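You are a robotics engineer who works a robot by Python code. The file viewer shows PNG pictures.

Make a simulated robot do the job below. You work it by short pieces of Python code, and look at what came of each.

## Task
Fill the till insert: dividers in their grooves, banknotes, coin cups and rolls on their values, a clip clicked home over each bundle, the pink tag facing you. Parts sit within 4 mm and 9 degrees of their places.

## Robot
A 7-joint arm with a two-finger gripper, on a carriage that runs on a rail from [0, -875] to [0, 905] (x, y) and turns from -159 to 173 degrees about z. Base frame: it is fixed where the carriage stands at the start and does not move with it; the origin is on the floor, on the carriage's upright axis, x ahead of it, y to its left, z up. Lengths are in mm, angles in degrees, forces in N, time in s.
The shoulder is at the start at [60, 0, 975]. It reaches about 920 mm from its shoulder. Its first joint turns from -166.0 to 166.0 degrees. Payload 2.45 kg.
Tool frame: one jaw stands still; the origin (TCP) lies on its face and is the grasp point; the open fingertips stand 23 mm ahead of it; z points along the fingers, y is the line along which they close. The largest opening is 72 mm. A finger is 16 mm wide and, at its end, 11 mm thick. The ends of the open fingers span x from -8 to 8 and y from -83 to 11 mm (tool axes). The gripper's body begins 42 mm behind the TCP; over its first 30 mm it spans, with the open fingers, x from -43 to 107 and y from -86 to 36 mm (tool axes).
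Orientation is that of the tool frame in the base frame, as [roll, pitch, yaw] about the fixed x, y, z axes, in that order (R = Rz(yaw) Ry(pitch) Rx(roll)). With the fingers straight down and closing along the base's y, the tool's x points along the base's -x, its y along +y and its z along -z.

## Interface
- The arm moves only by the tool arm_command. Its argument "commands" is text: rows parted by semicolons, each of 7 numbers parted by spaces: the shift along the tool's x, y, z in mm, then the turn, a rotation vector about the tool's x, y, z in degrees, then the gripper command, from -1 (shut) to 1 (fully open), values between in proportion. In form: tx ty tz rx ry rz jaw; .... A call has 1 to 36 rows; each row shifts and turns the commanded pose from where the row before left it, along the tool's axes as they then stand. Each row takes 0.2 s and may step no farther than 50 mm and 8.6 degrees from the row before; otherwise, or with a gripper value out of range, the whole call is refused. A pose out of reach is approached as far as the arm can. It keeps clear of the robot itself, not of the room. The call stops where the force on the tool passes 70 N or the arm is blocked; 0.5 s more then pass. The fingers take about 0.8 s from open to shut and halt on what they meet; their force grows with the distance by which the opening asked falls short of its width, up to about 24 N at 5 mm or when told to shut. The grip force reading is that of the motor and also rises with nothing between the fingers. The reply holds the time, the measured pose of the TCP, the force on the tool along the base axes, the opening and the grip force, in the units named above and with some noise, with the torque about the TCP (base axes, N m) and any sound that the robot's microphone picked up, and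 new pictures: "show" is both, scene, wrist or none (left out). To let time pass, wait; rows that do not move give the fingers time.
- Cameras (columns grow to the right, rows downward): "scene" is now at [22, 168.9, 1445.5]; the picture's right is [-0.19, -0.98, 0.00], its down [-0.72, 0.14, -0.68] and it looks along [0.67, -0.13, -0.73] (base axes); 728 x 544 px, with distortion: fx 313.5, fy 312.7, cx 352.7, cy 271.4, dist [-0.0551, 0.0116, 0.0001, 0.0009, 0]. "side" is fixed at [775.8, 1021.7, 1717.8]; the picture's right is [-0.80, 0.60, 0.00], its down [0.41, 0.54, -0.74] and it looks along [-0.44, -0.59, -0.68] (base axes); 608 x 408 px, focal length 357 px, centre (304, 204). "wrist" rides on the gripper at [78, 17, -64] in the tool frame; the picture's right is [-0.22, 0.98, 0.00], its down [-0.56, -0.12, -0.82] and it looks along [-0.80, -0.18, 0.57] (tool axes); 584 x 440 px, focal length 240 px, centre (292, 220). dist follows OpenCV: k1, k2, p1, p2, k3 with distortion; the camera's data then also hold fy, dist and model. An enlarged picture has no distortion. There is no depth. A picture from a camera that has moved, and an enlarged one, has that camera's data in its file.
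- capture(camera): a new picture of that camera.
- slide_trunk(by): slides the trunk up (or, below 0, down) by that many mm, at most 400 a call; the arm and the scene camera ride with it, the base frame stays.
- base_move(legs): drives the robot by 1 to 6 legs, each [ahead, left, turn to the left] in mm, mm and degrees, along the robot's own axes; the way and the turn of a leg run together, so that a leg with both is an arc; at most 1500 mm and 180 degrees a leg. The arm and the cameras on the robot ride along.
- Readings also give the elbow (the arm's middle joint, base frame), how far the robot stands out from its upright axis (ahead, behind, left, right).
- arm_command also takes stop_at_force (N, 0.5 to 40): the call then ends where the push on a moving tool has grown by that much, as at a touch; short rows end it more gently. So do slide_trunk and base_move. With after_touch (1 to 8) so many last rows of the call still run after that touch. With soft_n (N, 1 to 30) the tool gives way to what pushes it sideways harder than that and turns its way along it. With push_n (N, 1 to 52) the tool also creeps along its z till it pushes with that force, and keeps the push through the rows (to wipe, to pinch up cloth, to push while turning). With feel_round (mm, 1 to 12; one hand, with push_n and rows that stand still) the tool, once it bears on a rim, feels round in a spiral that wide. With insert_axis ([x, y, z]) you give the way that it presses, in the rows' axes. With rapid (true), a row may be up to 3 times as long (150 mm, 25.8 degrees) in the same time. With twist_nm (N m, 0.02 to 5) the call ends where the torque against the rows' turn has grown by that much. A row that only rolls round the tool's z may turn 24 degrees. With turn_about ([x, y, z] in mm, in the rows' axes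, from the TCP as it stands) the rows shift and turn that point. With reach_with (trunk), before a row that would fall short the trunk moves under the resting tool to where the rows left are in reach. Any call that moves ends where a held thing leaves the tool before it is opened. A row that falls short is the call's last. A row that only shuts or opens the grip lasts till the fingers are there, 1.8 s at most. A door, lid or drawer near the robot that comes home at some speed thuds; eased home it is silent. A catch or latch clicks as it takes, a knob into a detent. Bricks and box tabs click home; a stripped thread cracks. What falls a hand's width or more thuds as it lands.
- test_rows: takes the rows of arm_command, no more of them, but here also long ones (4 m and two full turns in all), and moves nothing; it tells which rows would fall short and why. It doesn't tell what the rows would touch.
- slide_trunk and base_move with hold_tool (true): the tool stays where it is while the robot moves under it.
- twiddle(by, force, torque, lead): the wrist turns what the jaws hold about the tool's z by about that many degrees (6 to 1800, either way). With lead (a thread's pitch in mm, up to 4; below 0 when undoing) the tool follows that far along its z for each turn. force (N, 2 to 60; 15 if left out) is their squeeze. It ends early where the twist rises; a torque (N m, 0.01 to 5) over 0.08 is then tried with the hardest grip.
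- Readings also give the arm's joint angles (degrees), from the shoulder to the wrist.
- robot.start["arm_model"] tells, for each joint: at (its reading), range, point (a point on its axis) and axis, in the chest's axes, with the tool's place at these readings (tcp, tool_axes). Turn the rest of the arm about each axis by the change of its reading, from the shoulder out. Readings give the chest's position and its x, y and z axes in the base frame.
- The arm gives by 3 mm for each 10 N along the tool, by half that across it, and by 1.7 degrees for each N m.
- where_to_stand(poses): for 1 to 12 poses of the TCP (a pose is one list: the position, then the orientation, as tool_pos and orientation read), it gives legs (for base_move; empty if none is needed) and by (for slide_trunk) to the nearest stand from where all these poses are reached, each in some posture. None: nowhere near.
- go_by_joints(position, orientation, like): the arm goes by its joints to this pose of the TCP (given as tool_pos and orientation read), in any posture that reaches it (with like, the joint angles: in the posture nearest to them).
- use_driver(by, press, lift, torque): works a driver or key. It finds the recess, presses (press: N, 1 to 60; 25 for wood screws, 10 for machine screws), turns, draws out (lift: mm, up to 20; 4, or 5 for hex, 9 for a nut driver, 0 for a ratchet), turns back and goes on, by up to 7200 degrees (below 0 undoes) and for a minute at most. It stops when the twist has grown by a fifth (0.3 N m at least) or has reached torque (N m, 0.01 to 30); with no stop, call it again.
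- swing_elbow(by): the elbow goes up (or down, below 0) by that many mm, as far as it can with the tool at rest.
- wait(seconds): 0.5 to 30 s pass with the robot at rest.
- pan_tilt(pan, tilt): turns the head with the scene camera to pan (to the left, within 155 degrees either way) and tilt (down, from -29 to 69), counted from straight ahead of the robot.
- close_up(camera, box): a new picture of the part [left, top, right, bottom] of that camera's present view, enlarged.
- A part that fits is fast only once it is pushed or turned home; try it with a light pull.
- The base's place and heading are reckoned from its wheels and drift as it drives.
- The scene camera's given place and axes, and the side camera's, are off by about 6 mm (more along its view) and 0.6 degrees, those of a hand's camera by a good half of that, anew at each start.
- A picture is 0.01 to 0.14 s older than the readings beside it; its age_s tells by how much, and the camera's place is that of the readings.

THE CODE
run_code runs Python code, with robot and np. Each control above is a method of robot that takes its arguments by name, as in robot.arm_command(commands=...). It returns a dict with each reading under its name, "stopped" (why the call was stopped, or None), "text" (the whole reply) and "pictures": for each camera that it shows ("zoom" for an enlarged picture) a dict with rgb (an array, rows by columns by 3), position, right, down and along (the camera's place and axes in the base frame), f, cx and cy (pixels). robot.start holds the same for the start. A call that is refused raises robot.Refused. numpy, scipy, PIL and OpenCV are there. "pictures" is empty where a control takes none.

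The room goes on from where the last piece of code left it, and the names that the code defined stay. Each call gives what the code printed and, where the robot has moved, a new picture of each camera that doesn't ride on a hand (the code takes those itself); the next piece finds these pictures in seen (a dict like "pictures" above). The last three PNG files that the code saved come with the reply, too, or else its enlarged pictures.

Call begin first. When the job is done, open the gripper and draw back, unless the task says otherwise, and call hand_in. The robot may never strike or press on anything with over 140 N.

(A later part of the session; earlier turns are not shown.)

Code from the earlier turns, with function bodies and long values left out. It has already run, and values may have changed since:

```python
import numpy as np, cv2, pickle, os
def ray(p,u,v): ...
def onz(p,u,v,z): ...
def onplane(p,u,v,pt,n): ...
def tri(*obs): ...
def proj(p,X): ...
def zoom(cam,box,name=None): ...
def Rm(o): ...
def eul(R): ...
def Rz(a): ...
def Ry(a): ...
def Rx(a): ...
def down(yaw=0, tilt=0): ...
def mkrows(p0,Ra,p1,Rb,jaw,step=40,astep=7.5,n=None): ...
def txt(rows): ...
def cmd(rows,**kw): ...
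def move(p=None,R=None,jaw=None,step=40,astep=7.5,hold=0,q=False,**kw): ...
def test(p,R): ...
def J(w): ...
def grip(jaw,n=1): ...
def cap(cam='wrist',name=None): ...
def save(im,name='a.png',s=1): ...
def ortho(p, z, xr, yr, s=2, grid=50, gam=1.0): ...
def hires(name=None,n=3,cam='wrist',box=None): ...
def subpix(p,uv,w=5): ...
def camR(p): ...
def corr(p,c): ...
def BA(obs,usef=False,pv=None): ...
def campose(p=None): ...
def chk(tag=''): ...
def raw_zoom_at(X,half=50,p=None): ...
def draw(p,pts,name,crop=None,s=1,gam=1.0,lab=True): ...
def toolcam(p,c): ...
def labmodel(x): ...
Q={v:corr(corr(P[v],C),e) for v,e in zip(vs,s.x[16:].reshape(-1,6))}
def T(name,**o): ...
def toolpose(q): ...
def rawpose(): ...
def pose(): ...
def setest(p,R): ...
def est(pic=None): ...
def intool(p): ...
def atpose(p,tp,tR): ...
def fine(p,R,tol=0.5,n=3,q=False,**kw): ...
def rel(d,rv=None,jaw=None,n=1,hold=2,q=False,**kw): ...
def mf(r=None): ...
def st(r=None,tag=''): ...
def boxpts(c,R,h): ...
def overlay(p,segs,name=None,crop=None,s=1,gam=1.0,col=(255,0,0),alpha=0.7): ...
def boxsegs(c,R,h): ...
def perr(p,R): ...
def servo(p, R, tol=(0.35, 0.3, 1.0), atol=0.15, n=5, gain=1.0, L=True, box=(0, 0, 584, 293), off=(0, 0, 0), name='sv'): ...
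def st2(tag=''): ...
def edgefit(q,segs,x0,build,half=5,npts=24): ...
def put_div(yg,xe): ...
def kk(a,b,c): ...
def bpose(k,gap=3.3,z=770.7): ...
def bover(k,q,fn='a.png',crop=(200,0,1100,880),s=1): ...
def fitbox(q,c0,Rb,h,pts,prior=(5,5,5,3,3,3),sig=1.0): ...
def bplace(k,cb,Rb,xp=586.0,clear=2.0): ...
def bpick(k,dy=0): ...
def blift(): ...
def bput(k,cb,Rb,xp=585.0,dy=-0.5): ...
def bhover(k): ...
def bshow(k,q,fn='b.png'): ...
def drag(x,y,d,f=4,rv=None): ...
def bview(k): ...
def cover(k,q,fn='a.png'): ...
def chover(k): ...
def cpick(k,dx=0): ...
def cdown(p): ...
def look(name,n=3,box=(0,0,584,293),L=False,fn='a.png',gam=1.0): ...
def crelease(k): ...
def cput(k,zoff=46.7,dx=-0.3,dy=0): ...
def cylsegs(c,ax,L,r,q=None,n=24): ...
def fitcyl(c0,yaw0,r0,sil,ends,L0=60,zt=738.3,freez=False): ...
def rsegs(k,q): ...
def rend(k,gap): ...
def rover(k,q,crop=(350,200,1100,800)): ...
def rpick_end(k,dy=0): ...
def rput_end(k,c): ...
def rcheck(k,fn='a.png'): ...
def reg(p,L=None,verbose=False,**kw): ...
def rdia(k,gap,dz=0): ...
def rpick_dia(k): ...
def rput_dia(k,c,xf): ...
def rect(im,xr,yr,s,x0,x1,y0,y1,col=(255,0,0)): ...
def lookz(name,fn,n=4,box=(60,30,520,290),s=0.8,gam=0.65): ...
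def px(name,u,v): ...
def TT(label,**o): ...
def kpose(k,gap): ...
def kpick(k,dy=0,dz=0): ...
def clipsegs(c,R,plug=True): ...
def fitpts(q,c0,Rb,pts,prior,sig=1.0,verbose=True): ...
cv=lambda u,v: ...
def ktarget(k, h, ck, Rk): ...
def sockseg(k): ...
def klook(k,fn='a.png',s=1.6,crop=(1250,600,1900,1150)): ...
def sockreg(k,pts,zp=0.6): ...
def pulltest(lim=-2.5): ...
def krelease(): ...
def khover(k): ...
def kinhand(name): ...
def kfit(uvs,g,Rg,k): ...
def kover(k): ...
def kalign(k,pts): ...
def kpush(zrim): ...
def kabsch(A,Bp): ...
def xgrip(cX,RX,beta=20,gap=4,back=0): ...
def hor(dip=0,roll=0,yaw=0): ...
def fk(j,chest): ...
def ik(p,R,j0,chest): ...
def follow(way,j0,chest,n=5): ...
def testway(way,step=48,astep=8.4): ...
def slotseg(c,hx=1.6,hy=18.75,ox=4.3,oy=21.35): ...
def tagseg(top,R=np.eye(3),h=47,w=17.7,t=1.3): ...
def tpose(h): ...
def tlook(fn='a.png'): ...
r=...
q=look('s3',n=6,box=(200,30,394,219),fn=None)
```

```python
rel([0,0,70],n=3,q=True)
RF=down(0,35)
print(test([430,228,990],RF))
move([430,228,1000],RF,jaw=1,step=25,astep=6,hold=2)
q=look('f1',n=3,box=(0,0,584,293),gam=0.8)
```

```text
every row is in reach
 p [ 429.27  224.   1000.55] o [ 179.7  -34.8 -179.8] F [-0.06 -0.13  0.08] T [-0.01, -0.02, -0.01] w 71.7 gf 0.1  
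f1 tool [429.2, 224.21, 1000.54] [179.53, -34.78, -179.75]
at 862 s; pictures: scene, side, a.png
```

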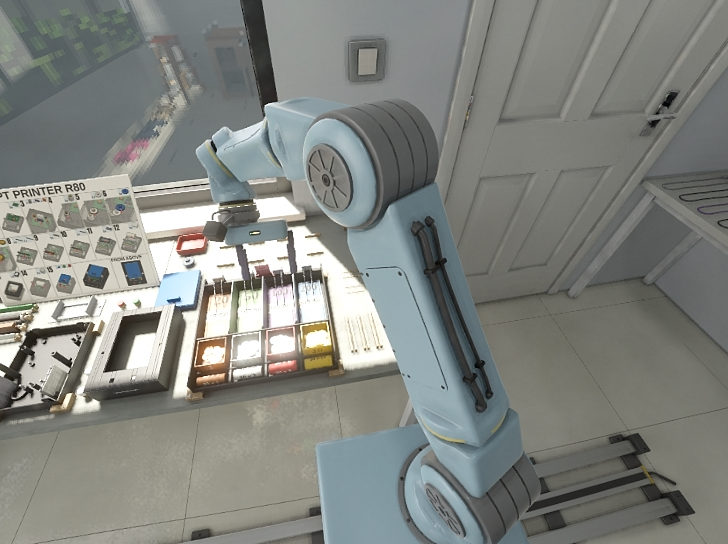

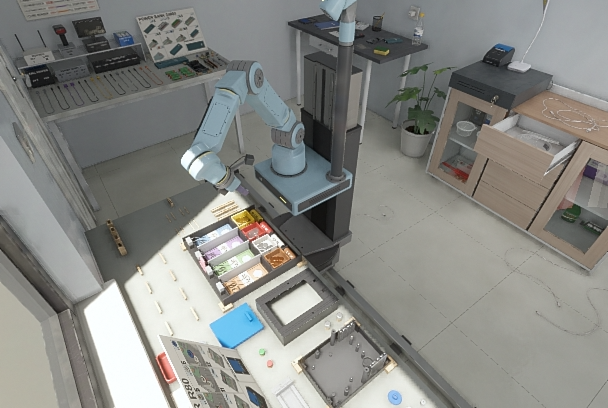

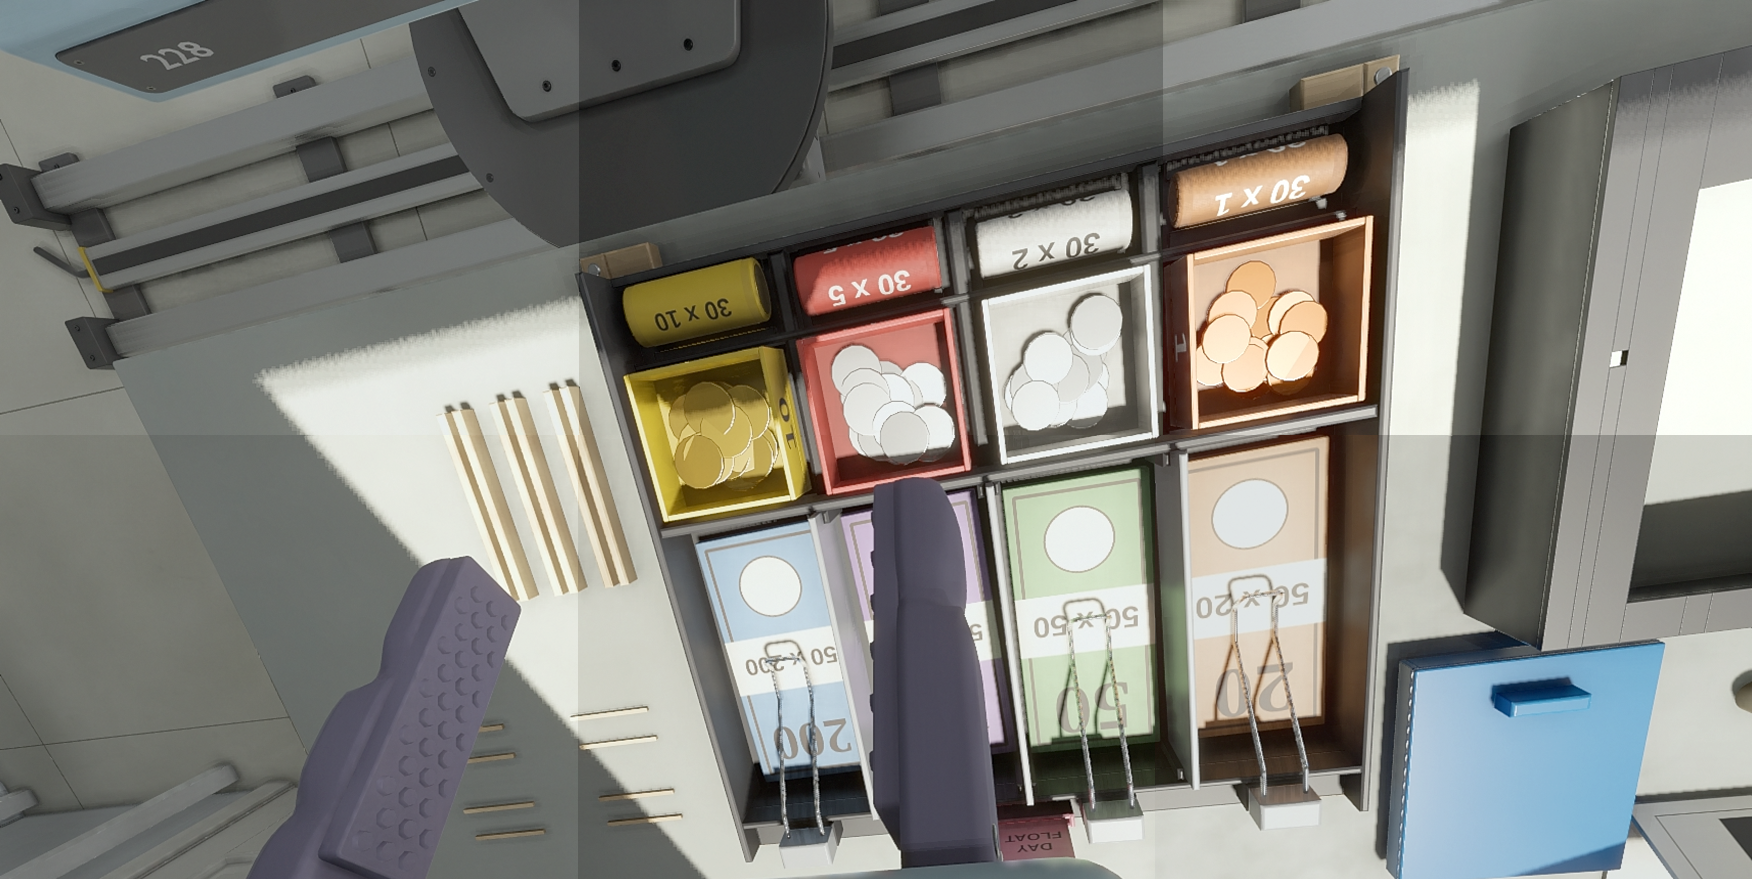

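```python
RF2=down(0,10)
move([560,215,960],RF2,jaw=1,step=25,astep=6,hold=2,q=True)
q=look('f2',n=3,box=(97,0,584,293),gam=0.8)
move([470,-110,1020],down(0,0),jaw=1,step=30,astep=6,hold=2)
robot.wait(seconds=2)
z=robot.close_up(camera='scene',box=[165,245,365,410]);save(z['pictures']['zoom']['rgb'],'b.png')
z=robot.close_up(camera='scene',box=[205,250,335,345]);save(z['pictures']['zoom']['rgb'],'c.png')
```

```text
f2 tool [558.87, 216.74, 959.77] [-179.88, -10.12, 179.8]
 p [ 471.82 -111.61 1020.12] o [-179.8    0.  -179.9] F [-0.35 -0.69 -0.28] T [0.0, -0.01, 0.03] w 71.7 gf 0.1
at 868 s; pictures: scene, side, a.png, b.png, c.png
```

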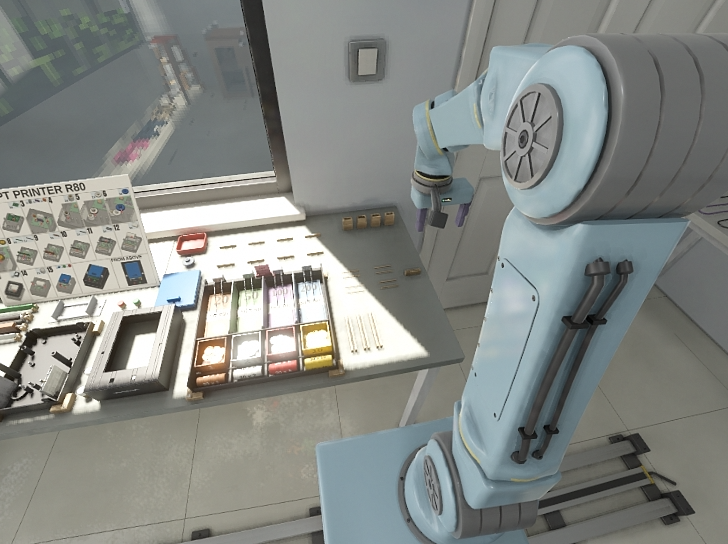

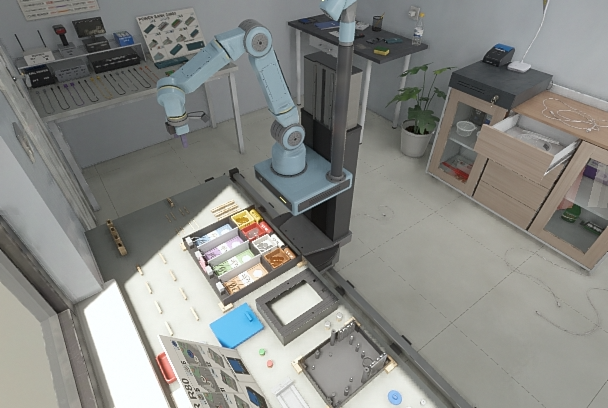

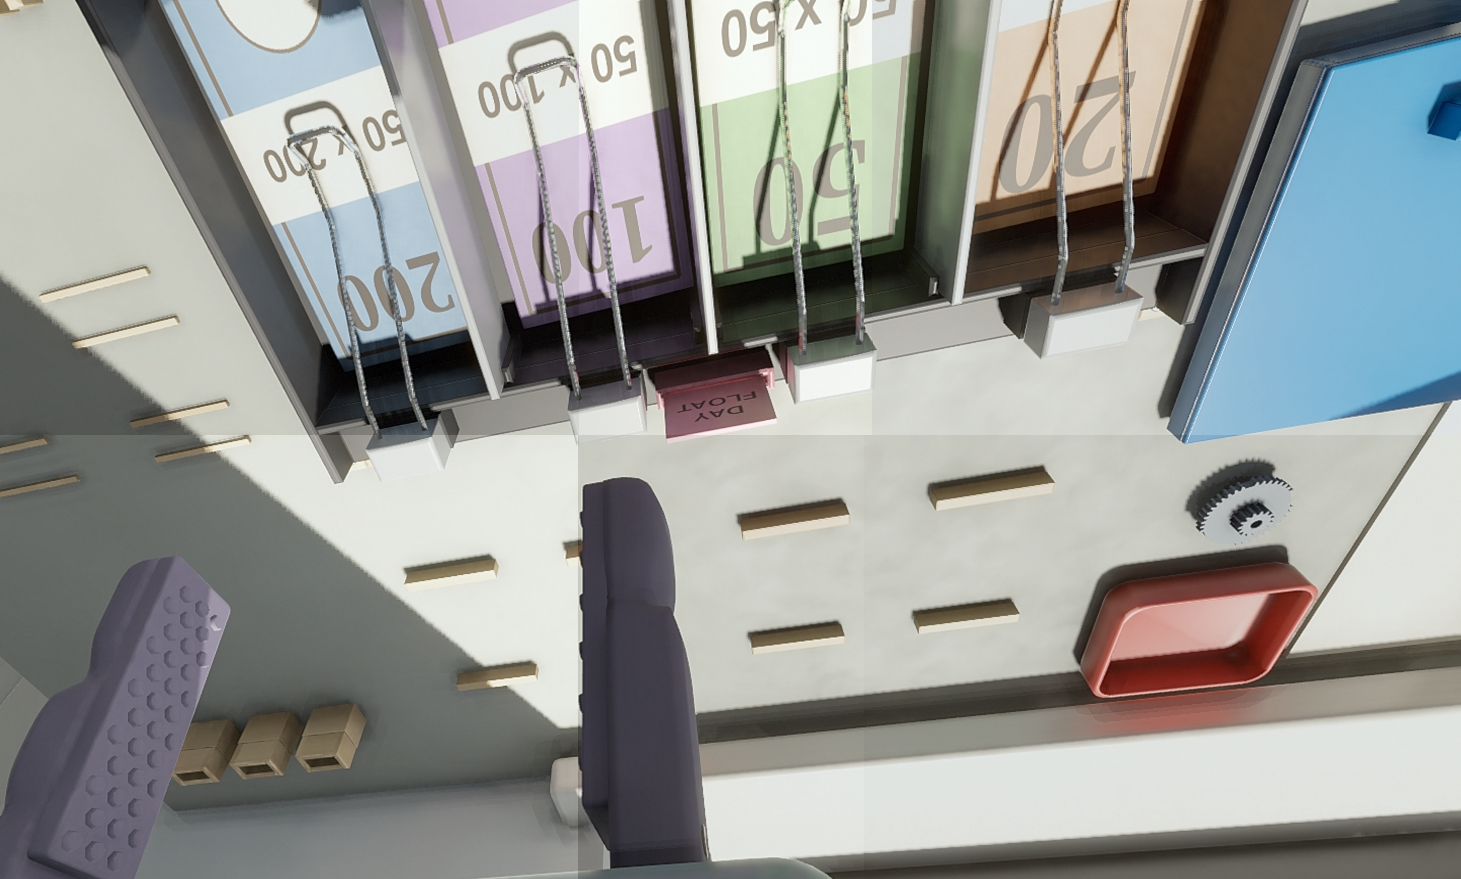

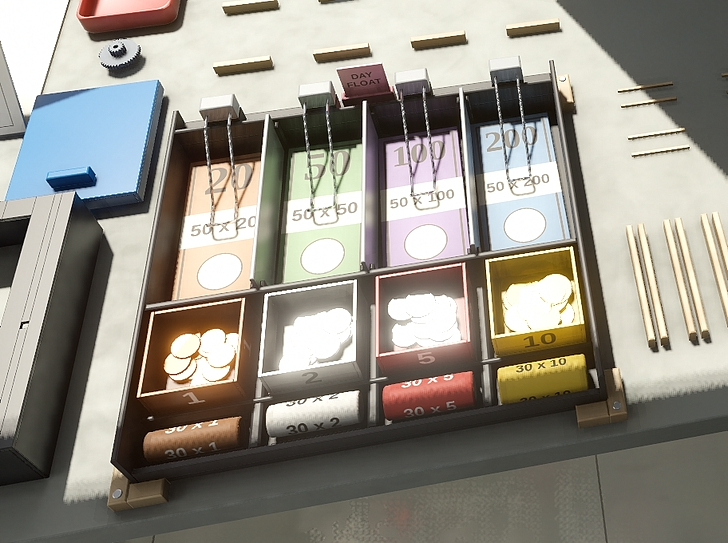

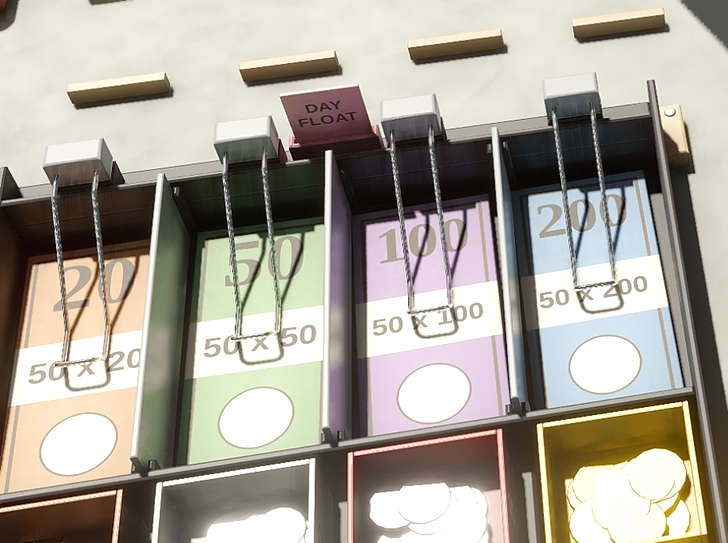

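Request:
hand_in()

```text
Handed in.
```

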